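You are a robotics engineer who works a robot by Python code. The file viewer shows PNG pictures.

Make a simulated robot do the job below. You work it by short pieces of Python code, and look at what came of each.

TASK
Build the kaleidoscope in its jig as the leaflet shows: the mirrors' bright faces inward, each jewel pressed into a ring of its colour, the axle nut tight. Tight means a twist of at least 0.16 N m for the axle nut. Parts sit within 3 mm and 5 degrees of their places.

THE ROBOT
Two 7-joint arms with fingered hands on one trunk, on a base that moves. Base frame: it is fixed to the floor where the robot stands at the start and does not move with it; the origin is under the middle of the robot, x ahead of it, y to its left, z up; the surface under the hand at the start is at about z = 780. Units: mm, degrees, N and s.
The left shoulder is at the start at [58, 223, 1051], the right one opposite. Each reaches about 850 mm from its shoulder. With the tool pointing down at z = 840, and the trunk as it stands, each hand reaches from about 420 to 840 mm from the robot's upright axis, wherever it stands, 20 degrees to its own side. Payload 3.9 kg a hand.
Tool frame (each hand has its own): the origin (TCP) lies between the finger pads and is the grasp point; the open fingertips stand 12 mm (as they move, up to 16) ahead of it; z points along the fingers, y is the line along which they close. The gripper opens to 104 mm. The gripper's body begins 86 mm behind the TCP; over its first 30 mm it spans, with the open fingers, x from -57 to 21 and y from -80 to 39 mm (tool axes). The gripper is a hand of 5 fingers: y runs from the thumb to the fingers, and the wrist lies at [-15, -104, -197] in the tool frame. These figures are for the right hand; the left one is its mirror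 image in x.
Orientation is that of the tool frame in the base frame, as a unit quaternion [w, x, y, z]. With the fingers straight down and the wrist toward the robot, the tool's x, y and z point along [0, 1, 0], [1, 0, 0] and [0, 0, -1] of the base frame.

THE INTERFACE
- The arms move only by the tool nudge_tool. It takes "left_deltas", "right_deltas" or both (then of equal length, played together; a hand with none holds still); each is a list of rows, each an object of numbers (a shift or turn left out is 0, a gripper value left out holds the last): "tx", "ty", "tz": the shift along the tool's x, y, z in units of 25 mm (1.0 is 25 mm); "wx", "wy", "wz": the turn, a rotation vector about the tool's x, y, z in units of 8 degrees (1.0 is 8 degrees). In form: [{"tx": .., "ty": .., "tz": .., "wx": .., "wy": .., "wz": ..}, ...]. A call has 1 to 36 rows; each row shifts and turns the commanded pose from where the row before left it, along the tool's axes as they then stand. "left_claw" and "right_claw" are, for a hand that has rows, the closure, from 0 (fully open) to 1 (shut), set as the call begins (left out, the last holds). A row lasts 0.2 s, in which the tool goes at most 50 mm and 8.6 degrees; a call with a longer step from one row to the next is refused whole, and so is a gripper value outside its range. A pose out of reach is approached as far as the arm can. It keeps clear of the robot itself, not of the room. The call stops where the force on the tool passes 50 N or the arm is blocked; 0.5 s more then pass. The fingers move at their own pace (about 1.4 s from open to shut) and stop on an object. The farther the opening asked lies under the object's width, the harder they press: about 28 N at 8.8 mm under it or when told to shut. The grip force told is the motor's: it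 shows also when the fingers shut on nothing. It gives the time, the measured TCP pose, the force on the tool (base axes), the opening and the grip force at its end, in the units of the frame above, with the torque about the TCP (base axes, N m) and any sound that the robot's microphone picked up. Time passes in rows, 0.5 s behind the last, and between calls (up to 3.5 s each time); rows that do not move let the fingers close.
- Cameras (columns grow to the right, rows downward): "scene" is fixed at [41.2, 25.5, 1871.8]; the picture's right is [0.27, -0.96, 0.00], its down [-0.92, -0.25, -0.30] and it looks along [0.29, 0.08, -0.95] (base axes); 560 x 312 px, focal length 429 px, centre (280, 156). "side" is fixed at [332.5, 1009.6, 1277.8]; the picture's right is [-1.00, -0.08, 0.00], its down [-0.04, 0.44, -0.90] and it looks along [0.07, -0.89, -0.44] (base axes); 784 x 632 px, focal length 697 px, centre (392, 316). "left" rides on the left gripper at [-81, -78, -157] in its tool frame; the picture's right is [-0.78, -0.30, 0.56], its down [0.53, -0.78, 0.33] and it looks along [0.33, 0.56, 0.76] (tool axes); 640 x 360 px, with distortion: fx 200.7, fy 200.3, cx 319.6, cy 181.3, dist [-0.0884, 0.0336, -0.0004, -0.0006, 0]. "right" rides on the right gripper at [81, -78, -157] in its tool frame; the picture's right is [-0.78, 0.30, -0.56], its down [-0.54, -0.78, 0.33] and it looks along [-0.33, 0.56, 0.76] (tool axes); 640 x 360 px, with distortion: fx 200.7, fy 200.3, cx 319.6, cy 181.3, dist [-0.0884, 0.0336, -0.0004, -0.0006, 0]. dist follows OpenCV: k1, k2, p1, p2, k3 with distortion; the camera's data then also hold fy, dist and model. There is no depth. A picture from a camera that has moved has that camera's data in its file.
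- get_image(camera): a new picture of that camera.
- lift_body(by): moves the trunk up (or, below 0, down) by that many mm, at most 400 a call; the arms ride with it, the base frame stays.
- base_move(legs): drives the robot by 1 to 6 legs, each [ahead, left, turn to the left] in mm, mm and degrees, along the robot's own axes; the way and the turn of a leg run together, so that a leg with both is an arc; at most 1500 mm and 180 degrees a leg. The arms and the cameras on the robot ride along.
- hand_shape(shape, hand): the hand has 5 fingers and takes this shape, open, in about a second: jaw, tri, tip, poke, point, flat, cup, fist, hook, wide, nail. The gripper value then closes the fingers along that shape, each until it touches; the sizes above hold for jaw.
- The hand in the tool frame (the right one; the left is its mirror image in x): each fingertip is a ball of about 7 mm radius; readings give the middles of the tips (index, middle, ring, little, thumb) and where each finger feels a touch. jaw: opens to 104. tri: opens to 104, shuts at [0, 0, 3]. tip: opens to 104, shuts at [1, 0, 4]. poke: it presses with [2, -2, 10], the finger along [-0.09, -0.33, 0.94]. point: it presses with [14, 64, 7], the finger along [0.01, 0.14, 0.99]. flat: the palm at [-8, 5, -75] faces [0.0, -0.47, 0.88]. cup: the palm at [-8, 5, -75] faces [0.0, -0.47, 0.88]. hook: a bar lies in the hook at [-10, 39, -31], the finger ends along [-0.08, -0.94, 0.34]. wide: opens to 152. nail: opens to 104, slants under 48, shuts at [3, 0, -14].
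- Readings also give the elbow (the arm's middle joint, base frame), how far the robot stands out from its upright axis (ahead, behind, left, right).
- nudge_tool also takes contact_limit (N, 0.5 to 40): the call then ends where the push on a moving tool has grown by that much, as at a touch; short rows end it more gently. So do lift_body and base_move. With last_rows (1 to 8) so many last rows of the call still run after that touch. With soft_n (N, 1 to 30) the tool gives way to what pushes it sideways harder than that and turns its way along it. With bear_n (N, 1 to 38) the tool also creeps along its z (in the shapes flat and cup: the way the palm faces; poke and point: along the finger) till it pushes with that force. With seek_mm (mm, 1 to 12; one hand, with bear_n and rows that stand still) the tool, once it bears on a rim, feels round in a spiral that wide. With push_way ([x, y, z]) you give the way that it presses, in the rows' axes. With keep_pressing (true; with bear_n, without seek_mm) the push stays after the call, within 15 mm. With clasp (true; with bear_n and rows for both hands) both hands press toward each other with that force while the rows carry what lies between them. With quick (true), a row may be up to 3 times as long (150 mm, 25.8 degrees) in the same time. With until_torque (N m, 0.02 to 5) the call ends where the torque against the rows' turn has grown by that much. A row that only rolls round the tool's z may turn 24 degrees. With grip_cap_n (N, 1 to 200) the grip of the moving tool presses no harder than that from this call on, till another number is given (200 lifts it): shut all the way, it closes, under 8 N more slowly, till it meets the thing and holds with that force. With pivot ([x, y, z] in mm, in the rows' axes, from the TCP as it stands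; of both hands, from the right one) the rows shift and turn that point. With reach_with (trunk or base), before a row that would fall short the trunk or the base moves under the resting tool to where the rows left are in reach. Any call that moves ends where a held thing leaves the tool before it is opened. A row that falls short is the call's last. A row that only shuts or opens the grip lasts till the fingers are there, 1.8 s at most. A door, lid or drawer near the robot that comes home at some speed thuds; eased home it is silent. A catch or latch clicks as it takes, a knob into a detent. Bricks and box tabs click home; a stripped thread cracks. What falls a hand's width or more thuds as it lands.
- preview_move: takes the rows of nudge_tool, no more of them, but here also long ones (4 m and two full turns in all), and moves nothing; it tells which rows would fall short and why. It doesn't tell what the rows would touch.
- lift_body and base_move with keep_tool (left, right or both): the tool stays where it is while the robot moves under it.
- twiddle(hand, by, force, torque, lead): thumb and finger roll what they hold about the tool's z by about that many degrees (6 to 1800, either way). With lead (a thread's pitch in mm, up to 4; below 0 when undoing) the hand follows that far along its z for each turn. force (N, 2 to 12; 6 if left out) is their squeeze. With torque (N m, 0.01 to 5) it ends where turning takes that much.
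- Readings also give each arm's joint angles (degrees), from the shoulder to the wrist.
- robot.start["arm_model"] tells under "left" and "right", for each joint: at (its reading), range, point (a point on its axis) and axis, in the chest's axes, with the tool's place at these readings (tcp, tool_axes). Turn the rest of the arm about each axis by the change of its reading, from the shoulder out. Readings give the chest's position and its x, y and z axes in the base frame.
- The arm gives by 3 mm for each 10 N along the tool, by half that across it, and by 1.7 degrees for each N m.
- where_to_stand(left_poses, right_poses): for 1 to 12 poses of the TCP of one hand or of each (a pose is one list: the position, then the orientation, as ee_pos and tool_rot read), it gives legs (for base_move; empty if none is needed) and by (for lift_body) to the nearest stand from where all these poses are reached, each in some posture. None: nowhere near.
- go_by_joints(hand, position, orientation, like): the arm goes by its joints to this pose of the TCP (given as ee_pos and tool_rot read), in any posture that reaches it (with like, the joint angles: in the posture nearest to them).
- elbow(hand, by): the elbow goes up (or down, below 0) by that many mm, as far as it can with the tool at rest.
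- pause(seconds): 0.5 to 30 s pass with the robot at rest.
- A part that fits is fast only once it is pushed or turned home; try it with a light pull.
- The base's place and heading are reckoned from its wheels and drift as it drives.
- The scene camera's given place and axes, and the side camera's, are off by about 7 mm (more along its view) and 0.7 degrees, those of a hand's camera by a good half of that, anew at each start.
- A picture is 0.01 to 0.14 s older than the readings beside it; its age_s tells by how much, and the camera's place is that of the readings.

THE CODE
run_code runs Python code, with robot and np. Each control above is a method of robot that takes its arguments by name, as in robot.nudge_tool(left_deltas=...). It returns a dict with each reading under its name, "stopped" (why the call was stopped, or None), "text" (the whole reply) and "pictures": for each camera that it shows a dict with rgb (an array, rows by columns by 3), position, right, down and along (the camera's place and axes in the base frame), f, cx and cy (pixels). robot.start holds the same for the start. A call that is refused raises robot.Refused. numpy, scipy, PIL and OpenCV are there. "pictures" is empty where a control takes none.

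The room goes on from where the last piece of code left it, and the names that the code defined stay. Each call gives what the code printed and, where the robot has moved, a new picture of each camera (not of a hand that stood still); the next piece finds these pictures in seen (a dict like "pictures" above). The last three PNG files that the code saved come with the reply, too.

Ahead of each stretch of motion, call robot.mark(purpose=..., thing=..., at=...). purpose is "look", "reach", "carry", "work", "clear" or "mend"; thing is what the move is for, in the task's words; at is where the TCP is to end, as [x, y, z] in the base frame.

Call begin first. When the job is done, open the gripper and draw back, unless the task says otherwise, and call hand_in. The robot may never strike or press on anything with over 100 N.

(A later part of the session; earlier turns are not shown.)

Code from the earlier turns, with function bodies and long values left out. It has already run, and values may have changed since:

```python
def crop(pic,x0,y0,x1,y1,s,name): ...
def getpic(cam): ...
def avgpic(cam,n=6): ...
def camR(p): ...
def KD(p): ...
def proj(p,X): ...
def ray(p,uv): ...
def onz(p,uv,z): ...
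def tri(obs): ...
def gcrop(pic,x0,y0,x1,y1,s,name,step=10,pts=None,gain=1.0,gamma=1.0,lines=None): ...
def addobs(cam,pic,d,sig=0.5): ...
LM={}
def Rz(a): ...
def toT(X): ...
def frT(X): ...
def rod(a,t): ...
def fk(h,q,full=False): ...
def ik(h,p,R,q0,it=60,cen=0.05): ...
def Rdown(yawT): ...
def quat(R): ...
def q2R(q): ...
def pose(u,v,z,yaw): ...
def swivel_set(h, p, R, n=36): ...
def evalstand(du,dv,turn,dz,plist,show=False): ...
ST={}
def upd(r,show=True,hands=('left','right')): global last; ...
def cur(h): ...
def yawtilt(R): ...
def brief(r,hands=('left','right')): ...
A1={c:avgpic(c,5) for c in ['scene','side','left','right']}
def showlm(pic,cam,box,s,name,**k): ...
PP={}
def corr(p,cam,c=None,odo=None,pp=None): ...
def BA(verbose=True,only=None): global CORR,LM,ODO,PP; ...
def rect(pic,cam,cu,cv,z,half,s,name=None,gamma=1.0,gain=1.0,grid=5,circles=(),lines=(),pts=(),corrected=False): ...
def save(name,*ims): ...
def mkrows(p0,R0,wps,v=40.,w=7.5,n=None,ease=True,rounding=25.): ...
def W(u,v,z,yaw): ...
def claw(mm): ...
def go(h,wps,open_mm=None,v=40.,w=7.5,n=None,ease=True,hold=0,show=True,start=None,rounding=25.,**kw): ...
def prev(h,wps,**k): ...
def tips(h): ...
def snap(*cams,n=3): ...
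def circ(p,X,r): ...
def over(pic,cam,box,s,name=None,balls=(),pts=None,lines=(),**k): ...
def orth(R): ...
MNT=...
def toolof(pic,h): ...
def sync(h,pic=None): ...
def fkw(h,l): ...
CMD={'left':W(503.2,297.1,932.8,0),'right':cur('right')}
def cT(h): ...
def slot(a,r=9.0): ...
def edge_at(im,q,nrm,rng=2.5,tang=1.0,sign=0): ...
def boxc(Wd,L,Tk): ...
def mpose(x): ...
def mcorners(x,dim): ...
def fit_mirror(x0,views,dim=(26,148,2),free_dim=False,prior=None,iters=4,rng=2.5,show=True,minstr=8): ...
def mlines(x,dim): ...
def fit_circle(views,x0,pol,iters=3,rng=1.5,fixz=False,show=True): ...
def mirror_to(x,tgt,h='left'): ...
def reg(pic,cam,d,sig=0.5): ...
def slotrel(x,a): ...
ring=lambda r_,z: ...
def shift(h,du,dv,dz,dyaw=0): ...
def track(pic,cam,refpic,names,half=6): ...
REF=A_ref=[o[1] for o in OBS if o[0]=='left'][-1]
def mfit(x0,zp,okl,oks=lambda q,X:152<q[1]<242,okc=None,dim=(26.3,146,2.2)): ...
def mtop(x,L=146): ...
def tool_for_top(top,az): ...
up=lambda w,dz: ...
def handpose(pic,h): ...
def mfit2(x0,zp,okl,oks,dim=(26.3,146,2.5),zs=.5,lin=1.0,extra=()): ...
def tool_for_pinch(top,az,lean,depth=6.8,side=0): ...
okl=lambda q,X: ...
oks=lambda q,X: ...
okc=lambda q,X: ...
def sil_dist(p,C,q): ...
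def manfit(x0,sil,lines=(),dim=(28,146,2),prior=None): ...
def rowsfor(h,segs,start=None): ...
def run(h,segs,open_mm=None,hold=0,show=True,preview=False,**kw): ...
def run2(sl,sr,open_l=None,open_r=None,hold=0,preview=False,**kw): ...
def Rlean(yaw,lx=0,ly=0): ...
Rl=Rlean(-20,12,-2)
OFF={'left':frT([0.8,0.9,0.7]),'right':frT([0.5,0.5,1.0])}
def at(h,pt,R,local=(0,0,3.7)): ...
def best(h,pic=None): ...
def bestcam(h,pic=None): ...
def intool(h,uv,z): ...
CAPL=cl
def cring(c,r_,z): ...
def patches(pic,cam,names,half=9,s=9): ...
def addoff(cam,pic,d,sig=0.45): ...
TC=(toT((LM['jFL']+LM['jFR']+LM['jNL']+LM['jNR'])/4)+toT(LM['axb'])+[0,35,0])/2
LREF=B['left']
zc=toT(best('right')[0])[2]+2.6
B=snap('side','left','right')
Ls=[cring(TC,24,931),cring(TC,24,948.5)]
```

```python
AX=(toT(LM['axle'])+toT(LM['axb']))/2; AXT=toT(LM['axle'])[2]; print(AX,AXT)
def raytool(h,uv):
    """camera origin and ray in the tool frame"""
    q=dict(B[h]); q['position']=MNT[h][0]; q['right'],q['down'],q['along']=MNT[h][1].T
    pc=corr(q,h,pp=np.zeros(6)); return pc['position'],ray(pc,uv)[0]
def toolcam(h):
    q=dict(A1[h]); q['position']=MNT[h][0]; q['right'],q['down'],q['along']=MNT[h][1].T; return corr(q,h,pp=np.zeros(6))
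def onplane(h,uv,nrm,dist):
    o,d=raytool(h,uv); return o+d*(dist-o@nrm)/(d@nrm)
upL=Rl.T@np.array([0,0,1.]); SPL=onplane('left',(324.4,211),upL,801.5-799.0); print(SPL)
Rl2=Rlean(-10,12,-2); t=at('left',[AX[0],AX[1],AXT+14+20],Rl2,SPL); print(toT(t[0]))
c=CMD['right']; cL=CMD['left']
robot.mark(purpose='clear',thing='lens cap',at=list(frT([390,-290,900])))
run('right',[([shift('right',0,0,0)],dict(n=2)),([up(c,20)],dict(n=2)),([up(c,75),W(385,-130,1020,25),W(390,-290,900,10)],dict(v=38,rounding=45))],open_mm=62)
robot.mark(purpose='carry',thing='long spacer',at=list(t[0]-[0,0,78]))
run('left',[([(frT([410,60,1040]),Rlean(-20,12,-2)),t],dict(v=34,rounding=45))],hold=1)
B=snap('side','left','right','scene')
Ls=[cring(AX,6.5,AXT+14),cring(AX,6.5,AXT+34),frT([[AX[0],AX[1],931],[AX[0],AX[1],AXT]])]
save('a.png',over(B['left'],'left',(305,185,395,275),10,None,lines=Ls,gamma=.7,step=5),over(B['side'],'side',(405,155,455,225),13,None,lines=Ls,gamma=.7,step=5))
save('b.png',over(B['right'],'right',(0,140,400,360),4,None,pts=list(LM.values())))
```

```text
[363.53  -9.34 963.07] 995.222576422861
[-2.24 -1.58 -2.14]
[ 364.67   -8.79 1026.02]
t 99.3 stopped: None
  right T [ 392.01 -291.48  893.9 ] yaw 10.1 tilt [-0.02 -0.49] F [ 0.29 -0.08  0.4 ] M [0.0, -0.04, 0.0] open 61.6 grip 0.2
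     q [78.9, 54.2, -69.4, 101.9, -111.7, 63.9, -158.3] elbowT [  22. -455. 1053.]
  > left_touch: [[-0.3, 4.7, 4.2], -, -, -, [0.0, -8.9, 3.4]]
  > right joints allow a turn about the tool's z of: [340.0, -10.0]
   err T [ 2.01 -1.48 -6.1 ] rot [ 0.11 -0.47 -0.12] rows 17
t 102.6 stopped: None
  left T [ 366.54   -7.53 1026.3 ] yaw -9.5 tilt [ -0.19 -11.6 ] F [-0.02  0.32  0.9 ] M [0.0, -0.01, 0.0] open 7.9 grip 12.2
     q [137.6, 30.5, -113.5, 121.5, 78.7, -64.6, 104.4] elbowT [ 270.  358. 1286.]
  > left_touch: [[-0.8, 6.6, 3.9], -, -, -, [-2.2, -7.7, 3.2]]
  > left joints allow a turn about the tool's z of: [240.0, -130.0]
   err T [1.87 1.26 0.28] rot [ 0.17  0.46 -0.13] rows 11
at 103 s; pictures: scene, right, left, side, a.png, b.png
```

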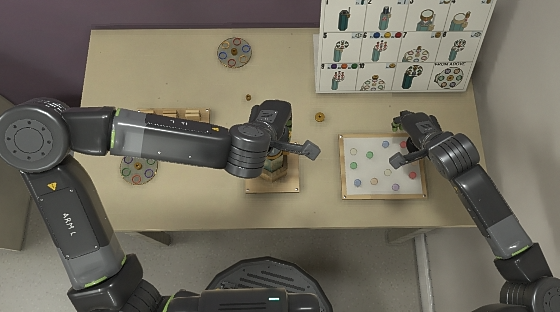

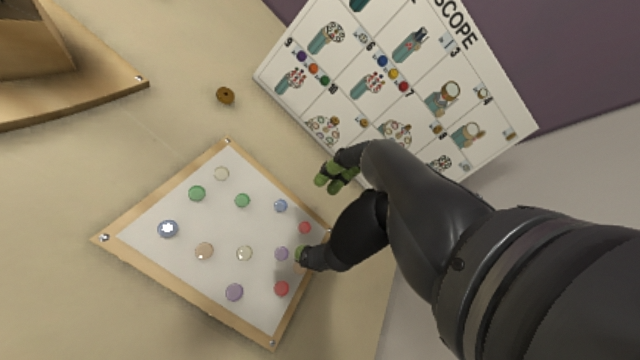

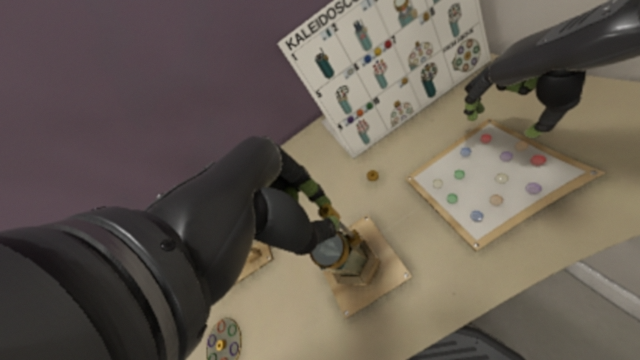

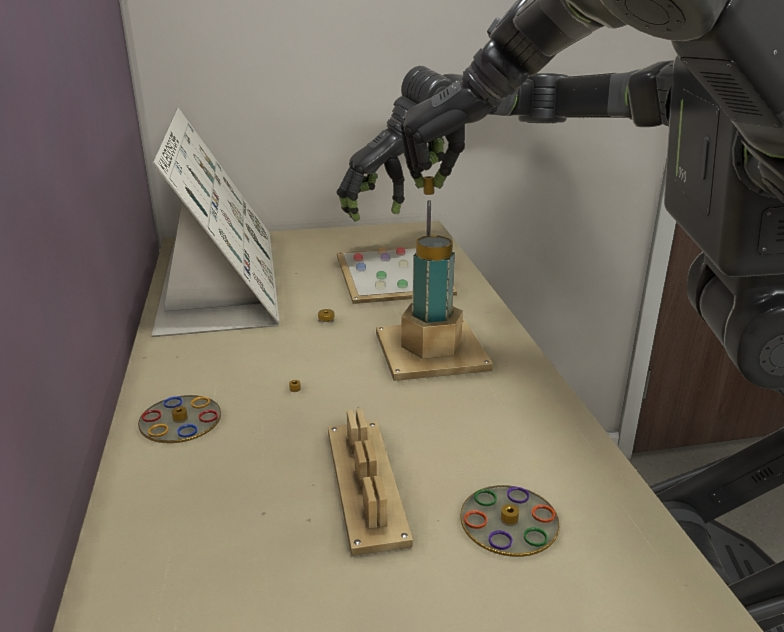

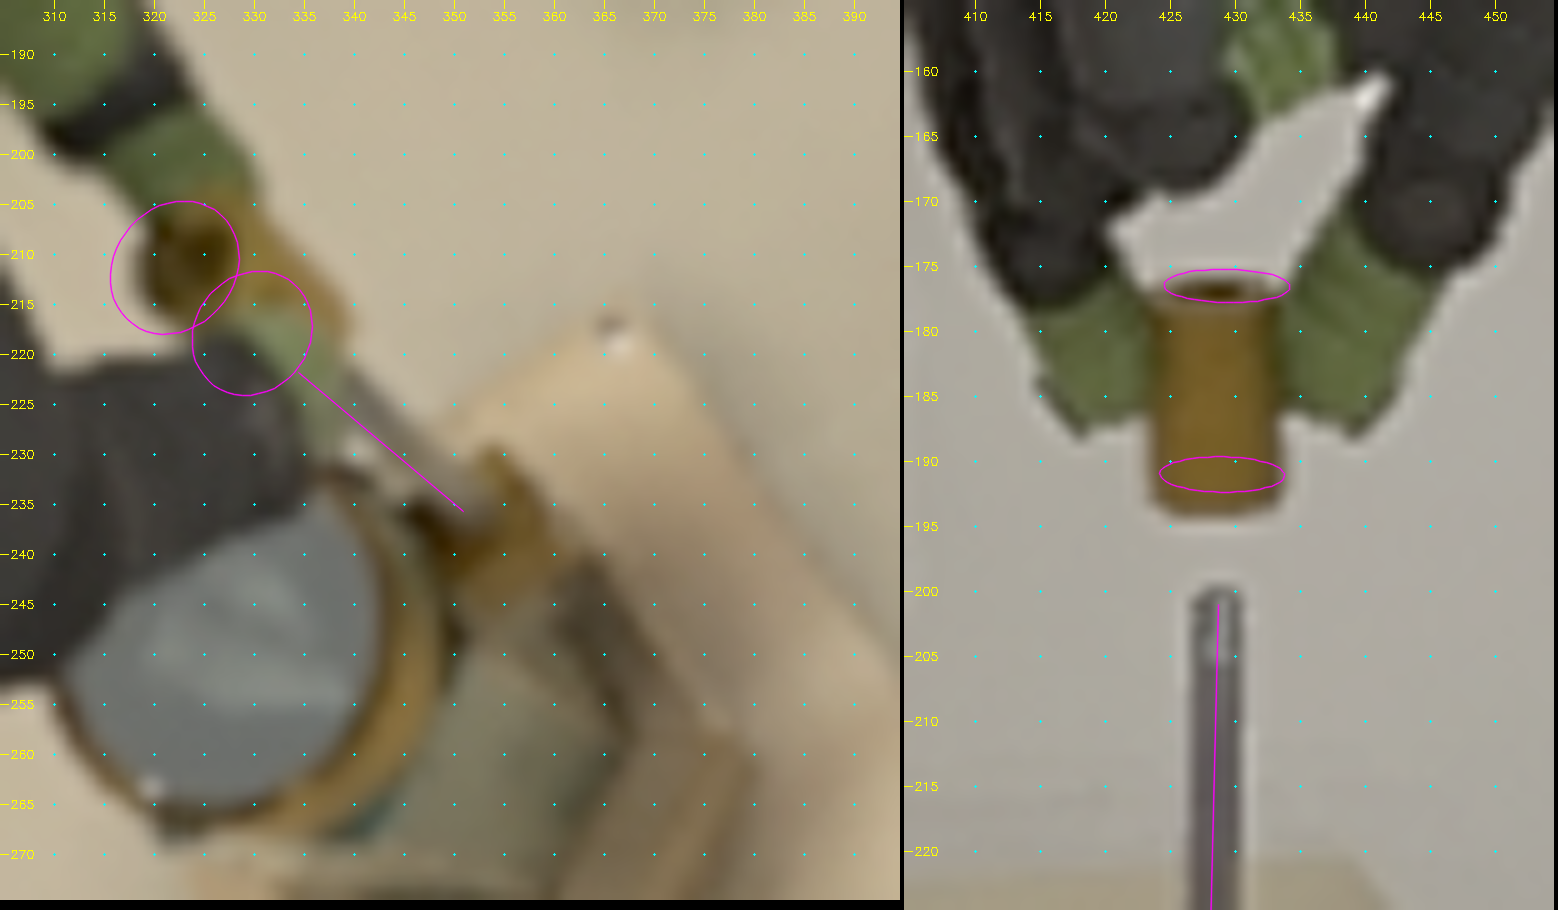

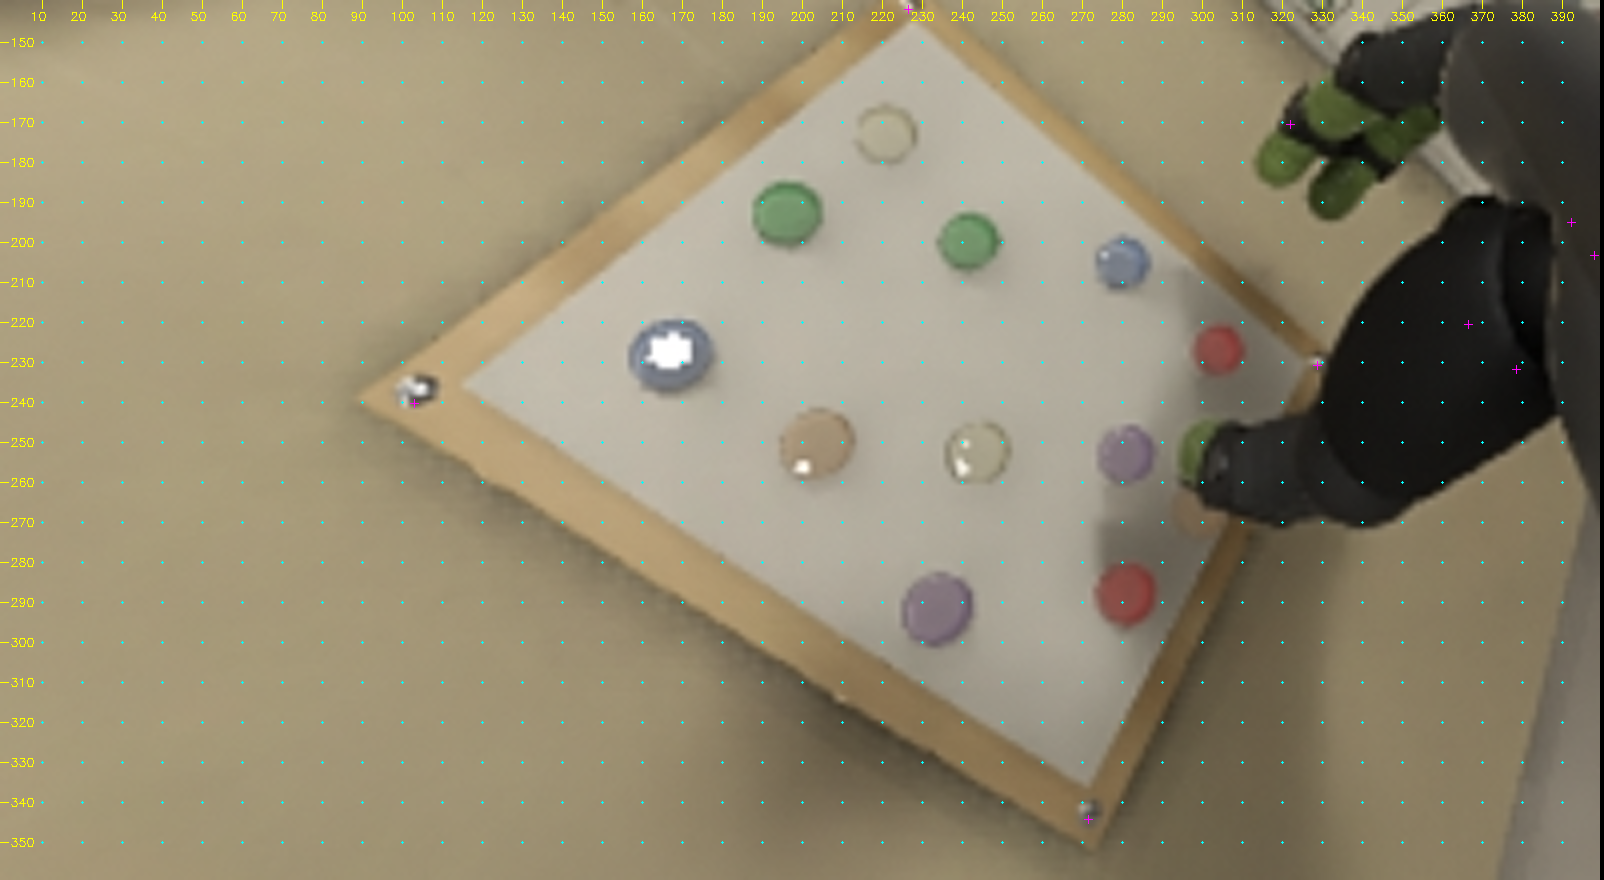

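```python
p1,R1=toolof(B['right'],'right'); p2,R2=cur('right'); CMD['right']=((p1+p2)/2-OFF['right'],CMD['right'][1]); print(toT(p1),toT(p2))
Btray=B['right']
d=track(B['left'],'left',REF,['jFR','jNR','jNL','nut','tFL','tNL','tFR']); print({k:np.round(v-proj(corr(B['left'],'left'),LM[k])[0],2) for k,v in d.items()}); reg(B['left'],'left',d,0.3)
ps,pl=corr(B['side'],'side'),corr(B['left'],'left')
X,e=tri([(ps,(428.4,176.9)),(pl,(324.8,210.3))]); print(toT(X),e)
Xb,e=tri([(ps,(428.3,192.8)),(pl,(333.2,217.3))]); print(toT(Xb),e)
c0=toT(X)
Ls=[cring(c0,7,c0[2]),cring(c0,7,c0[2]-22),cring(c0,2.8,c0[2])]+[frT([[AX[0],AX[1]+s,931],[AX[0],AX[1]+s,AXT]]) for s in(-2.5,2.5)]+[cring(TC,24,949)]
save('a.png',over(B['left'],'left',(305,195,365,270),14,None,lines=Ls,gamma=.7,step=5),over(B['side'],'side',(412,165,446,215),18,None,lines=Ls[:3],gamma=.7,step=5))
save('b.png',patches(B['right'],'right',['jFR','nut','tFL','tNL','tNR','tFR'],s=12))
```

```text
[ 391.72 -292.54  893.  ] [ 390.08 -293.23  893.1 ]
{'jNR': array([ 0.64, -0.49]), 'nut': array([ 0.69, -0.33]), 'tFL': array([ 1.17, -0.11]), 'tNL': array([ 0.43, -0.76])}
reg [-0.72  0.34 -0.36 -0.05 -0.09  0.01] res 0.5501845271309662
[ 363.92  -10.89 1028.01] [array([0.37, 0.19]), array([-0.16, -0.58])]
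[ 363.68  -11.12 1006.07] [array([0.2 , 0.09]), array([-0.08, -0.29])]
at 103 s; pictures: a.png, b.png
```

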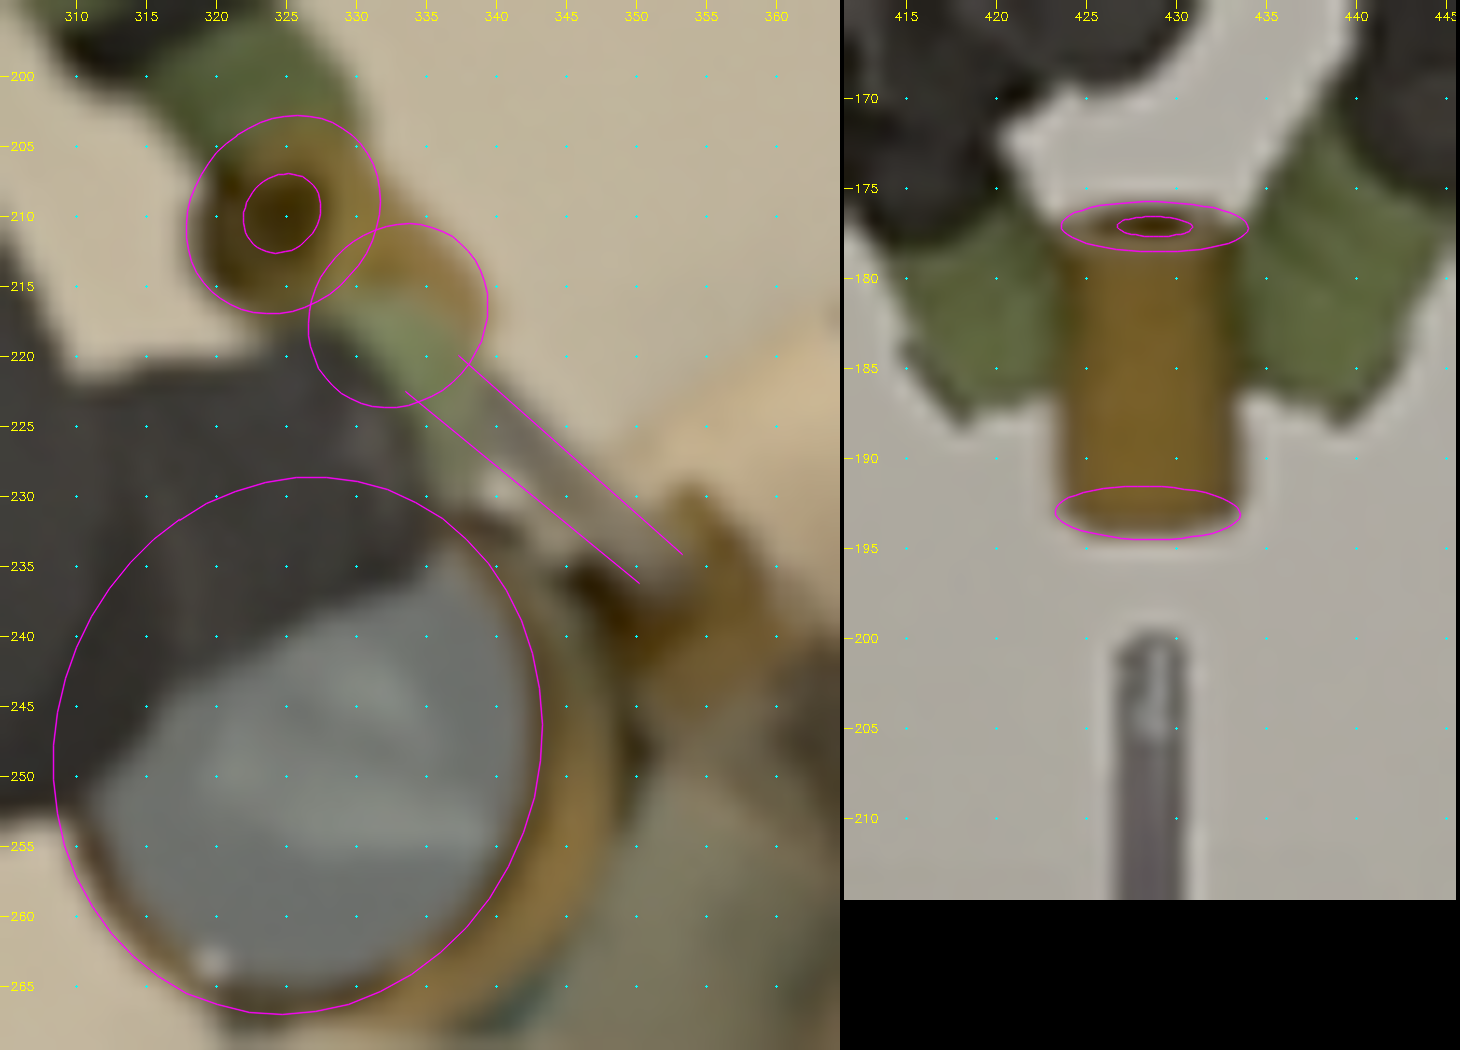

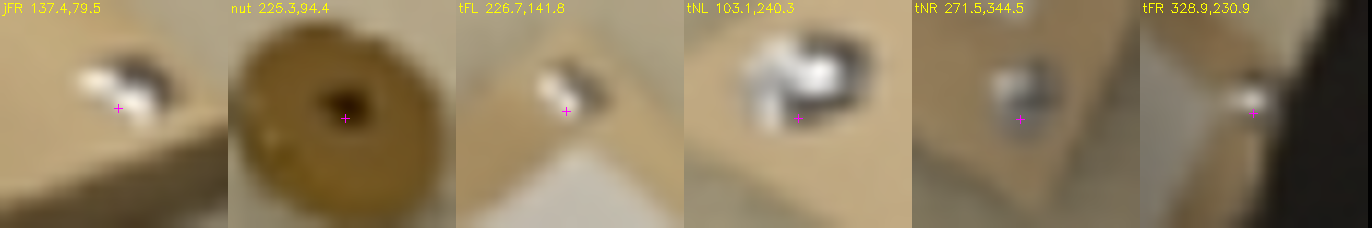

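```python
addoff('right',Btray,dict(jFR=(.7,-1.45),nut=(.1,-1.1),tFL=(.6,-1.7),tNL=(.8,-3.0),tNR=(.5,-2.0),tFR=(.1,-.9)))
robot.mark(purpose='work',thing='long spacer',at=list(frT([364.5,-7,951])))
run('left',[([shift('left',-0.2,2.0,-6)],dict(n=2,ease=False)),([shift('left',-0.2,2.0,-21)],dict(n=9,ease=False))],hold=1,contact_limit=3)
B=snap('side','left')
save('a.png',gcrop(B['left'],305,195,365,270,11,None,gamma=.7,step=5),gcrop(B['side'],412,175,446,225,16,None,gamma=.7,step=5))
```

```text
t 105.2 stopped: None
  left T [ 365.72   -5.64 1004.1 ] yaw -9.6 tilt [ -0.21 -11.6 ] F [-0.02  0.32  0.1 ] M [-0.02, -0.02, 0.01] open 7.8 grip 12.5
     q [135.3, 30.2, -115.5, 123.1, 74.3, -63.4, 107.7] elbowT [ 274.  355. 1286.]
  > left_touch: [[-1.5, 4.2, 3.8], -, -, -, [-1.6, -7.8, 2.4]]
  > left joints allow a turn about the tool's z of: [240.0, -130.0]
   err T [ 1.24  1.15 -0.92] rot [0.19 0.45 0.03] rows 12
at 105 s; pictures: scene, left, side, a.png
```

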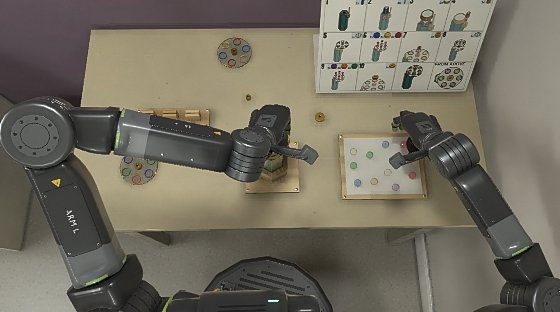

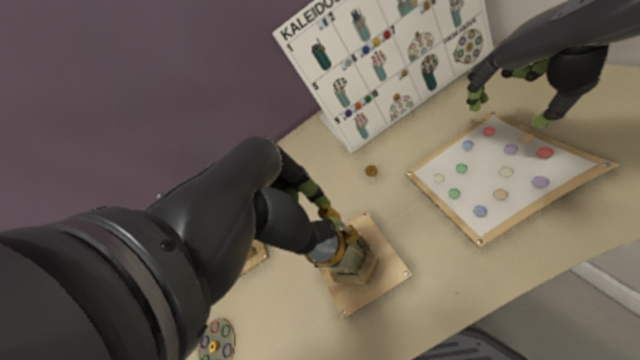

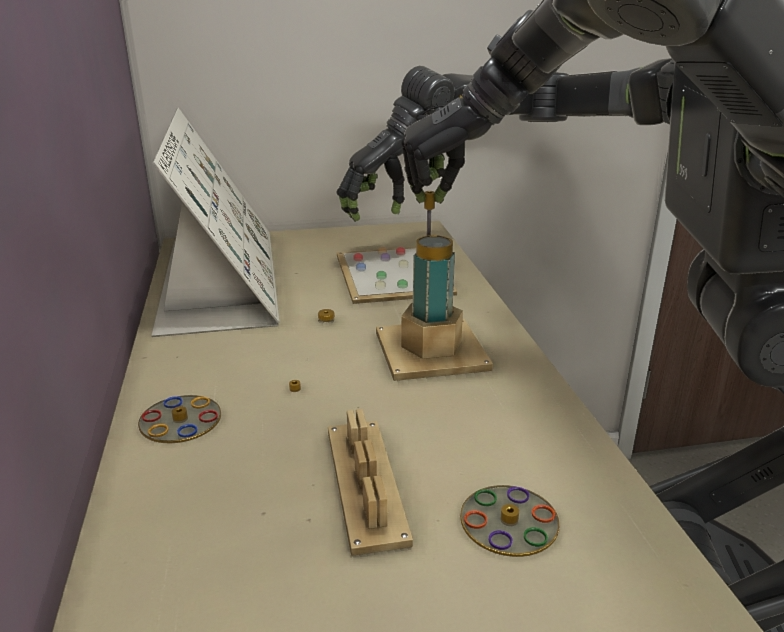

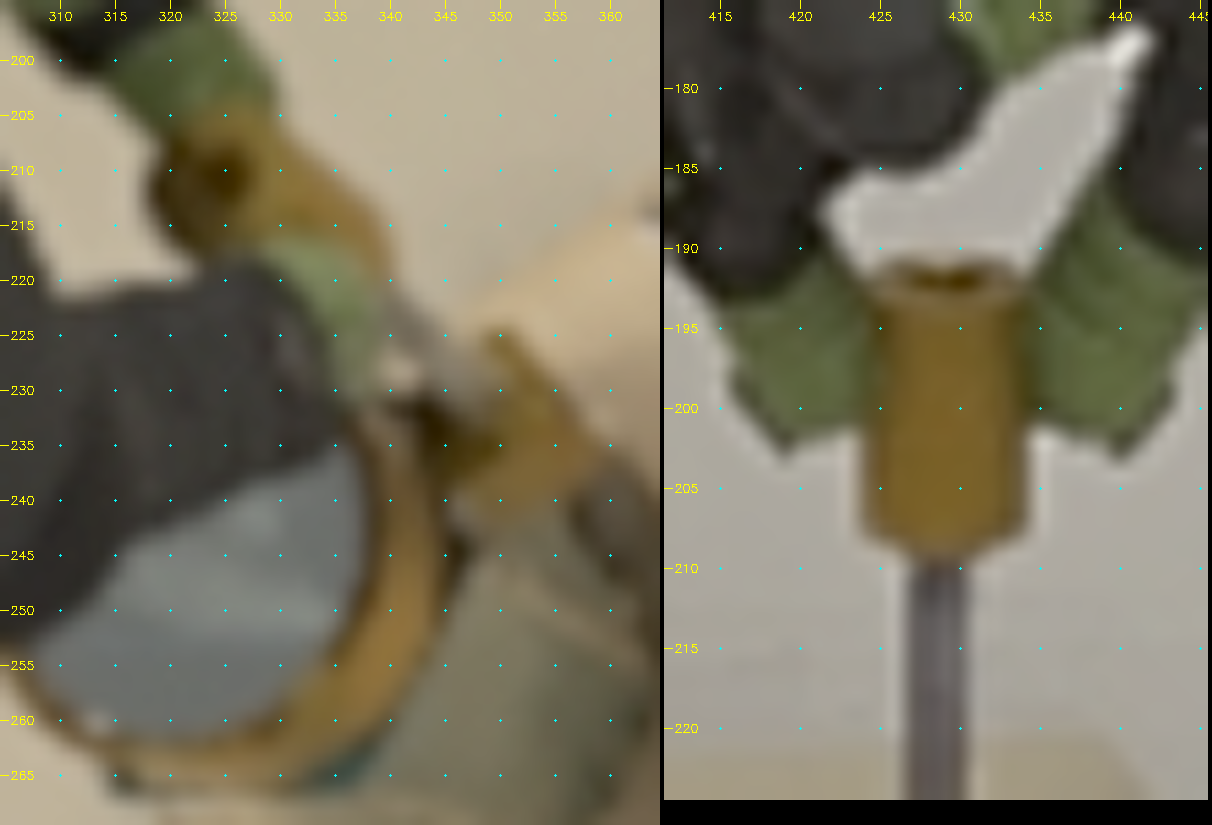

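```python
run('left',[([shift('left',0.3,0,-48)],dict(n=10,ease=False)),([shift('left',0.3,0,-57)],dict(n=6,ease=False))],contact_limit=3)
B=snap('side','left')
save('a.png',gcrop(B['left'],295,185,365,260,11,None,gamma=.7,step=5),gcrop(B['side'],402,195,456,265,12,None,gamma=.7,step=5))
```

```text
t 109.1 stopped: stopped in row 16 (left hand): the force on the tool changed by as much as was asked; the commanded pose now lies on the row's line, as far along as the tool got
  left T [366.22  -4.95 951.1 ] yaw -9.6 tilt [ -0.21 -11.6 ] F [ 0.29 -1.22  0.  ] M [0.0, -0.05, 0.01] open 8.5 grip 12.0
     q [129.3, 28.7, -119.1, 125.1, 64.0, -62.5, 114.9] elbowT [ 297.  345. 1259.]
  > left_touch: [[0.5, 5.3, 3.4], -, -, -, [-1.6, -9.1, 3.7]]
  > left joints allow a turn about the tool's z of: [50.0, -120.0]
  > stopped in row 16 (left hand): the force on the tool changed by as much as was asked; the commanded pose now lies on the row's line, as far along as the tool got
   err T [1.45 1.84 3.08] rot [0.19 0.45 0.03] rows 16
at 109 s; pictures: scene, left, side, a.png
```

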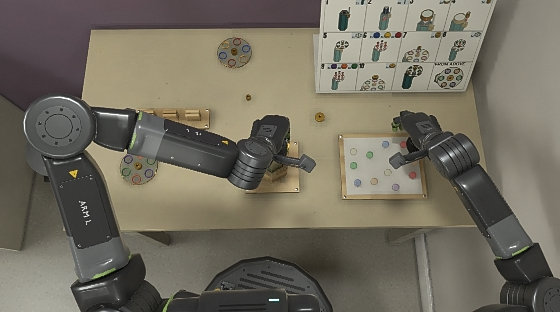

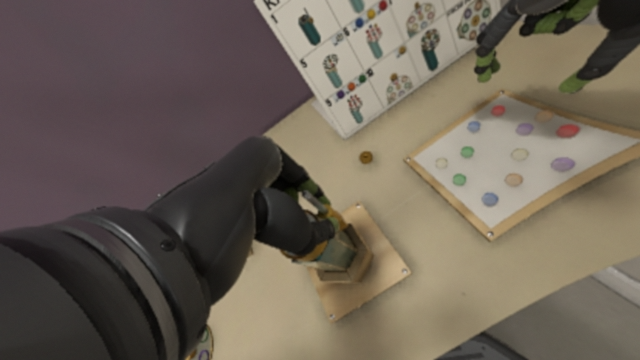

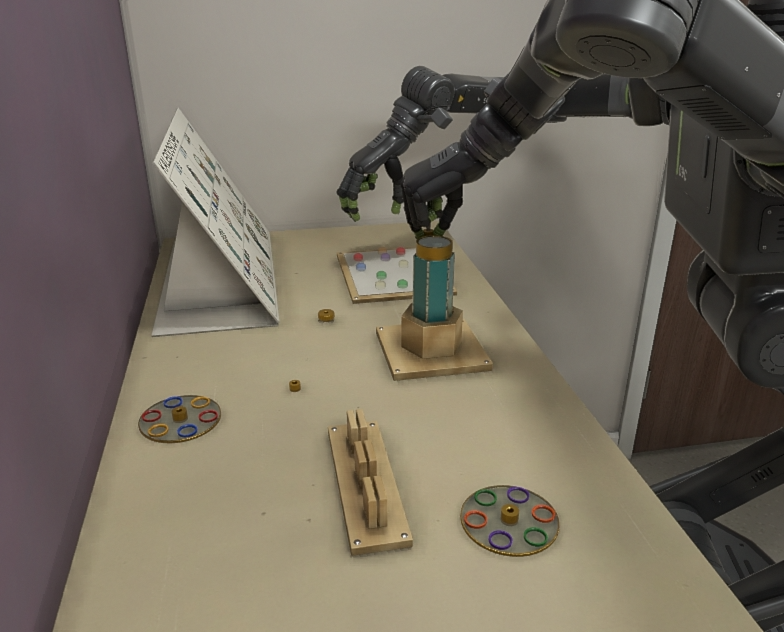

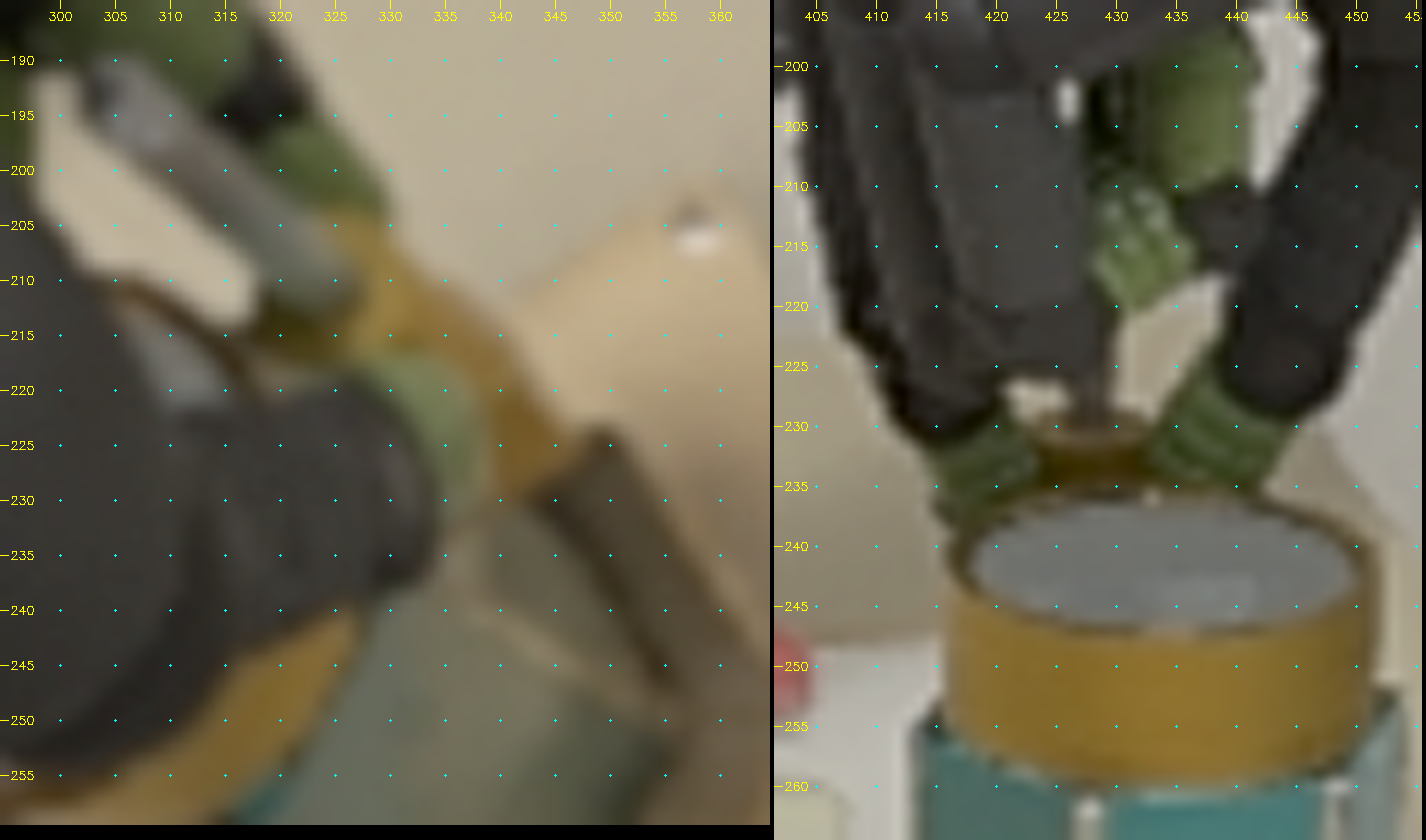

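```python
BA(only=['axle','axb','hub1','hub2','nut','ssp','tNL','tNR'])
AX=(toT(LM['axle'])+toT(LM['axb']))/2; AXT=toT(LM['axle'])[2]
h1=toT(LM['hub1']); c=CMD['left']
rs=np.array([toT(LM[k]) for k in ['d1RF','d1YF','d1BL','d1RN','d1YN','d1BR']]); print(rs.mean(0),h1,np.degrees(np.arctan2(rs[:,1]-rs[:,1].mean(),rs[:,0]-rs[:,0].mean())),np.linalg.norm(rs-rs.mean(0),axis=1))
for yaw in(20,10,0,-15,-30):
    rows,_=rowsfor('left',[([up(c,65),W(h1[0],h1[1],850,yaw),W(h1[0],h1[1],793,yaw),W(h1[0],h1[1],860,yaw),W(AX[0],AX[1],1030,yaw-78),W(AX[0],AX[1],965,yaw-78)],dict(v=48,w=8))])
    print(yaw,len(rows),robot.preview_move(left_deltas=rows)['text'].split('left fingertips')[0])
```

```text
scene [-0.62  2.14  1.59  0.01  0.56  0.56] [2.27 2.18 1.41 0.11 0.11 0.1 ]
side [ 1.33 -0.32 -1.7  -0.2   0.32  0.1 ] [1.67 1.05 1.73 0.06 0.09 0.1 ]
left [-1.57  5.89 -1.03 -0.23 -0.15  0.11] [0.69 0.65 0.63 0.08 0.09 0.07]
right [ 1.61  3.68 -5.46  0.34 -0.18  0.03] [0.82 0.88 0.76 0.12 0.12 0.09]
odo [ 0.78  0.54 -0.05]
axle [363.55  -9.25 995.27] [0.44 0.52 0.73]
axb [363.62  -9.31 930.98] [0.42 0.49 0.7 ]
hub1 [709.89 131.88 792.61] [0.69 0.64 0.8 ]
hub2 [369.56 377.84 791.95] [0.65 0.77 0.81]
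nut [ 502.5  -105.48  793.04] [0.52 0.53 0.74]
ssp [565.79  89.8  789.77] [0.52 0.55 0.74]
tNL [ 280.32 -161.26  787.99] [0.54 0.61 0.76]
tNR [ 280.41 -367.01  787.98] [0.66 0.78 0.76]
cost 60.13047469166806 [('left', 't1', array([-1.4, -0.3]))]
[710.25 131.58 783.77] [709.89 131.88 792.61] [ -11.58   48.68  108.35  168.59 -131.48  -71.64] [35.2  35.3  35.02 35.12 35.26 34.99]
20 26 every row is in reach

10 26 every row is in reach

0 26 every row is in reach

-15 26 every row is in reach

-30 26 every row is in reach
at 109 s; pictures: scene, side
```

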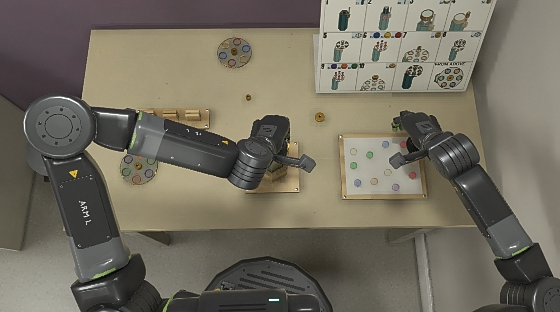

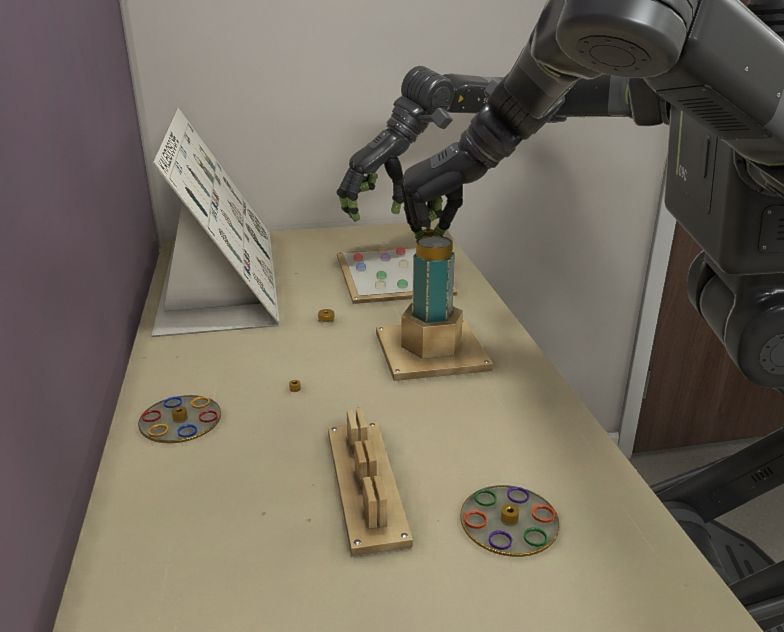

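```python
h1=(toT(LM['hub1'])+rs.mean(0))/2
robot.mark(purpose='clear',thing='long spacer',at=list(c[0]+[0,0,65]))
run('left',[([up(c,0)],dict(n=2)),([up(c,30)],dict(n=2))],open_mm=23,show=False)
g=at('left',[h1[0],h1[1],791.5],Rdown(18),(-0.8,-1.0,3.7))
robot.mark(purpose='reach',thing='first jewel wheel',at=list(g[0]))
run('left',[([up(c,68),W(520,70,1000,5),up(g,70),up(g,22)],dict(v=38,rounding=45))],hold=1); print(ST['chest position'])
B=snap('side','left',n=5); TL=tips('left')
Ls=[cring(h1,8,793),cring(h1,8,783),cring(h1,46,783)]
save('a.png',over(B['left'],'left',(285,165,395,275),9,None,lines=Ls,gamma=.8,pts=list(LM.values()),balls=TL[[0,4]]),over(B['side'],'side',(135,360,225,450),9,None,lines=Ls[:2],gamma=.8,balls=TL[[0,4]]))
save('b.png',gcrop(A1['side'],485,495,535,535,16,None,step=5),gcrop(A1['side'],160,398,200,430,20,None,step=5))
```

```text
t 115.2 stopped: None
  left T [710.67 135.04 817.1 ] yaw 18.1 tilt [-0.17  0.48] F [-1.   -0.24 -0.2 ] M [0.0, -0.01, 0.01] open 22.3 grip 0.0
     q [94.9, 14.3, -117.8, 32.1, 79.3, -53.5, 63.9] elbowT [ 342.  251. 1090.]
  > left joints allow a turn about the tool's z of: [50.0, -10.0]
   err T [0.69 3.14 0.6 ] rot [ 0.02  0.51 -0.09] rows 16
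[-95.2, 42.7, 1106.7]
at 115 s; pictures: scene, left, side, a.png, b.png
```

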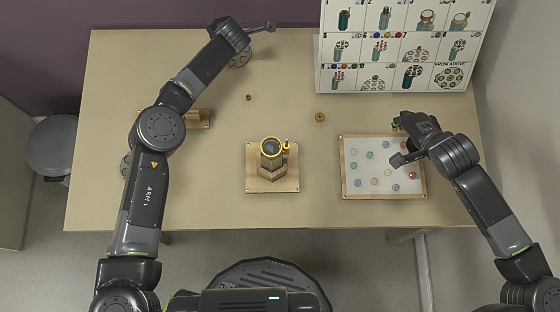

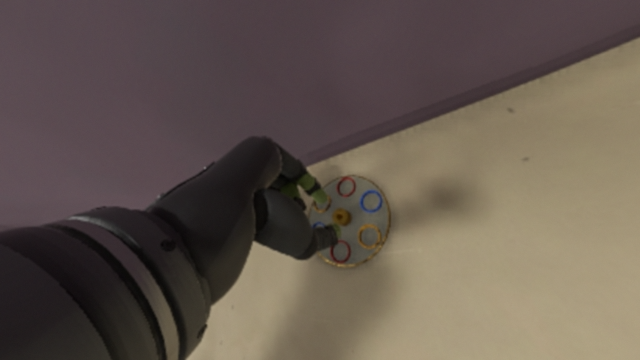

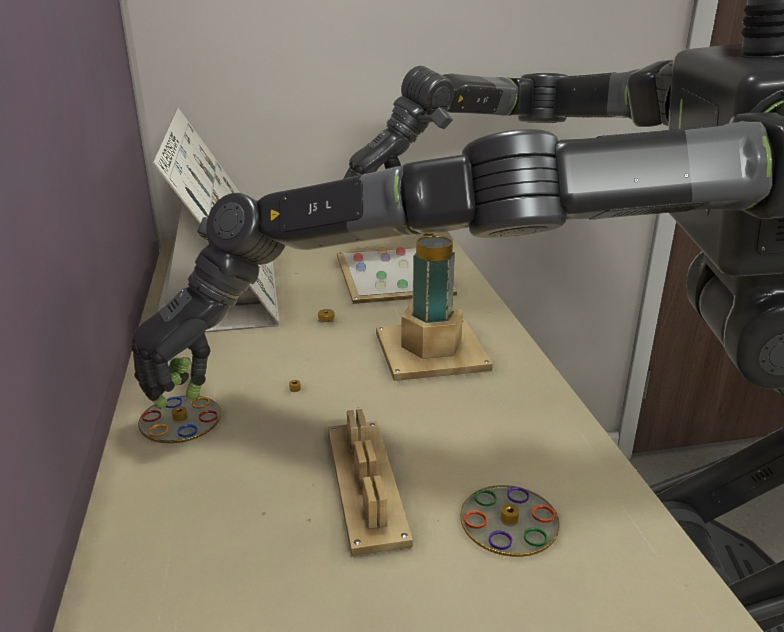

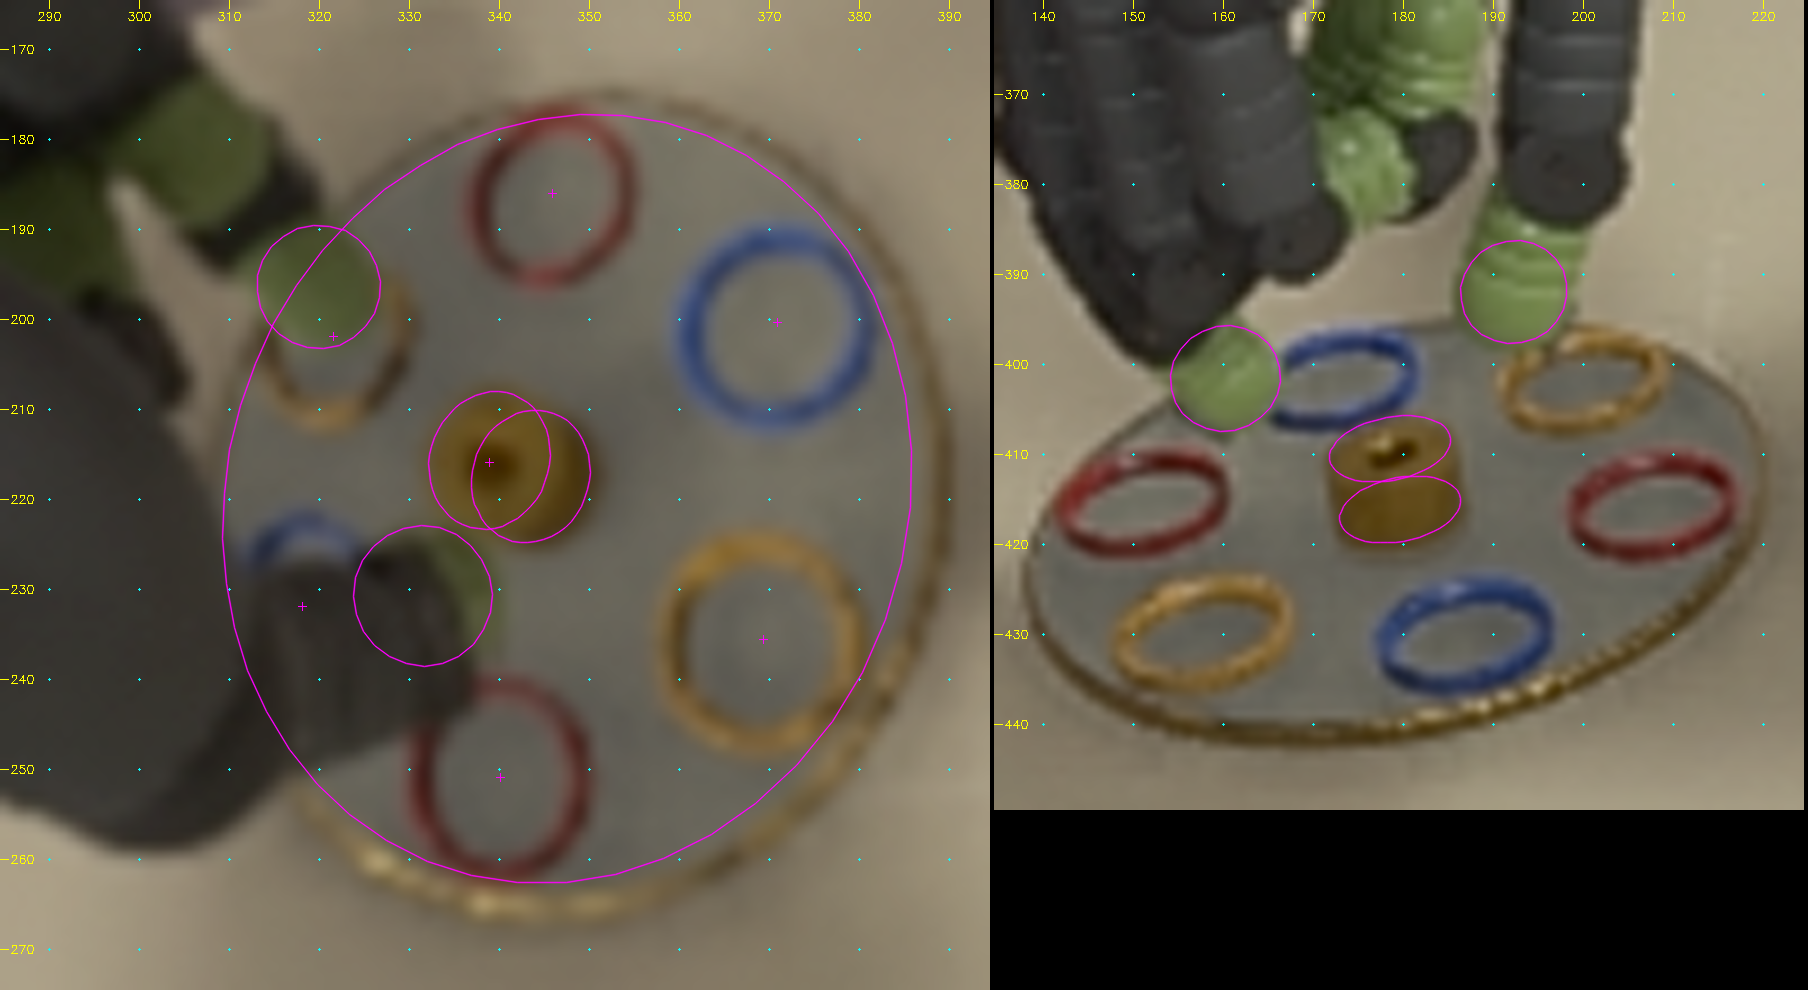

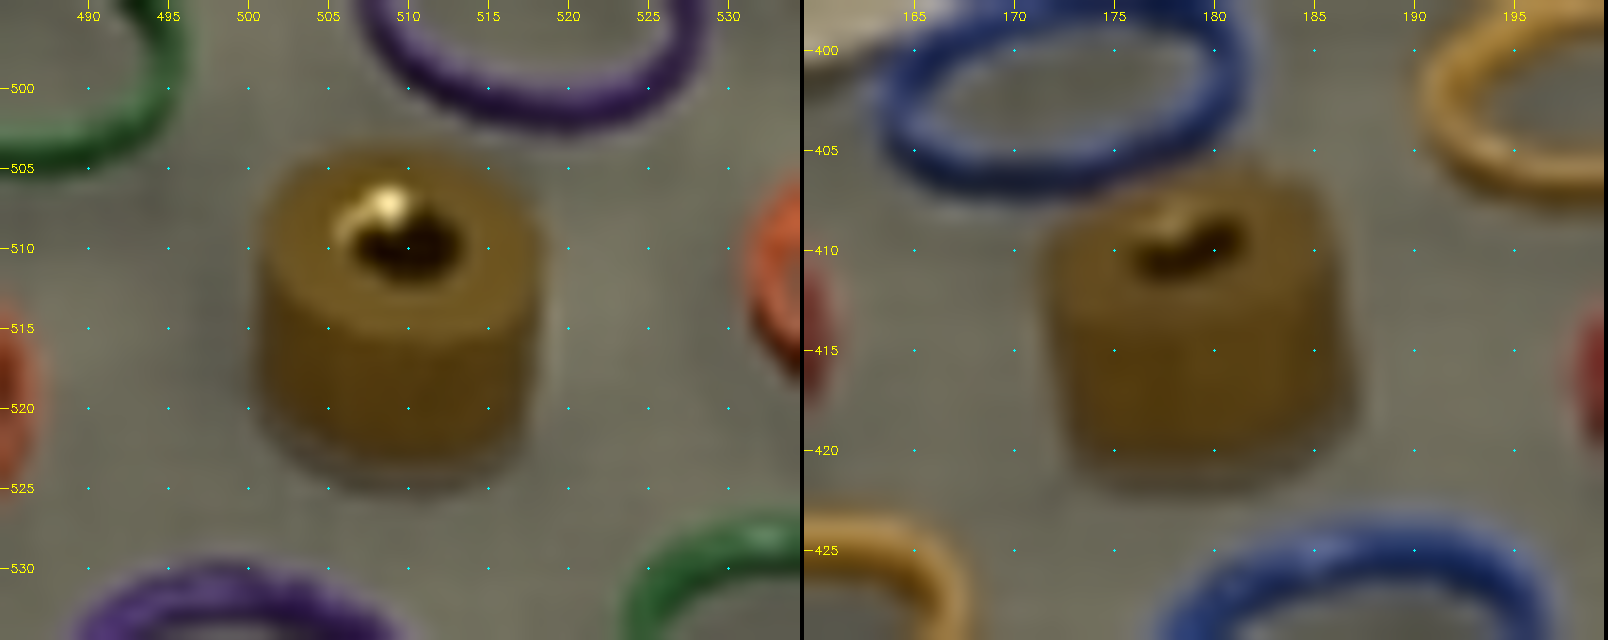

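```python
lt,X=intool('left',(338.9,216.2),793); print(lt,X)
p,R=best('left'); e=X-toT(p+R@np.array([-0.9,-1.2,3.7])); print(e)
run('left',[([shift('left',e[0],e[1],-17)],dict(n=4,ease=False)),([shift('left',e[0],e[1],-26)],dict(n=7,ease=False))],open_mm=26,contact_limit=2)
B=snap('side','left'); TL=tips('left'); print(ST['left_fingertips'],toT(best('left')[0]))
save('a.png',over(B['left'],'left',(295,180,365,250),11,None,gamma=.8,pts=[LM['hub1']],balls=TL[[0,4]]),over(B['side'],'side',(145,385,215,440),12,None,gamma=.8,balls=TL[[0,4]]))
```

```text
[-3.19 -1.9  24.02] [709.66 131.21 793.  ]
[ -0.01  -2.22 -20.34]
t 117.9 stopped: stopped in row 11 (left hand): the force on the tool changed by as much as was asked; the commanded pose now lies on the row's line, as far along as the tool got
  left T [710.58 133.61 793.9 ] yaw 18.1 tilt [-0.17  0.48] F [-0.58  0.16  0.  ] M [0.0, 0.0, 0.01] open 22.1 grip 7.5
     q [92.2, 12.1, -119.8, 27.9, 81.5, -51.0, 63.0] elbowT [ 336.  234. 1075.]
  > left_touch: [[-0.2, 8.9, 3.0], -, -, -, [-1.9, -7.7, 1.3]]
  > left joints allow a turn about the tool's z of: [40.0, -10.0]
  > stopped in row 11 (left hand): the force on the tool changed by as much as was asked; the commanded pose now lies on the row's line, as far along as the tool got
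   err T [0.61 3.93 3.4 ] rot [ 0.02  0.51 -0.09] rows 11
[[-1.5, 14.3, 3.2], [8.9, -4.7, -50.6], [24.6, -7.1, -58.6], [35.5, -8.0, -65.9], [0.1, -14.5, 1.9]] [710.3  133.04 794.38]
at 118 s; pictures: scene, left, side, a.png
```

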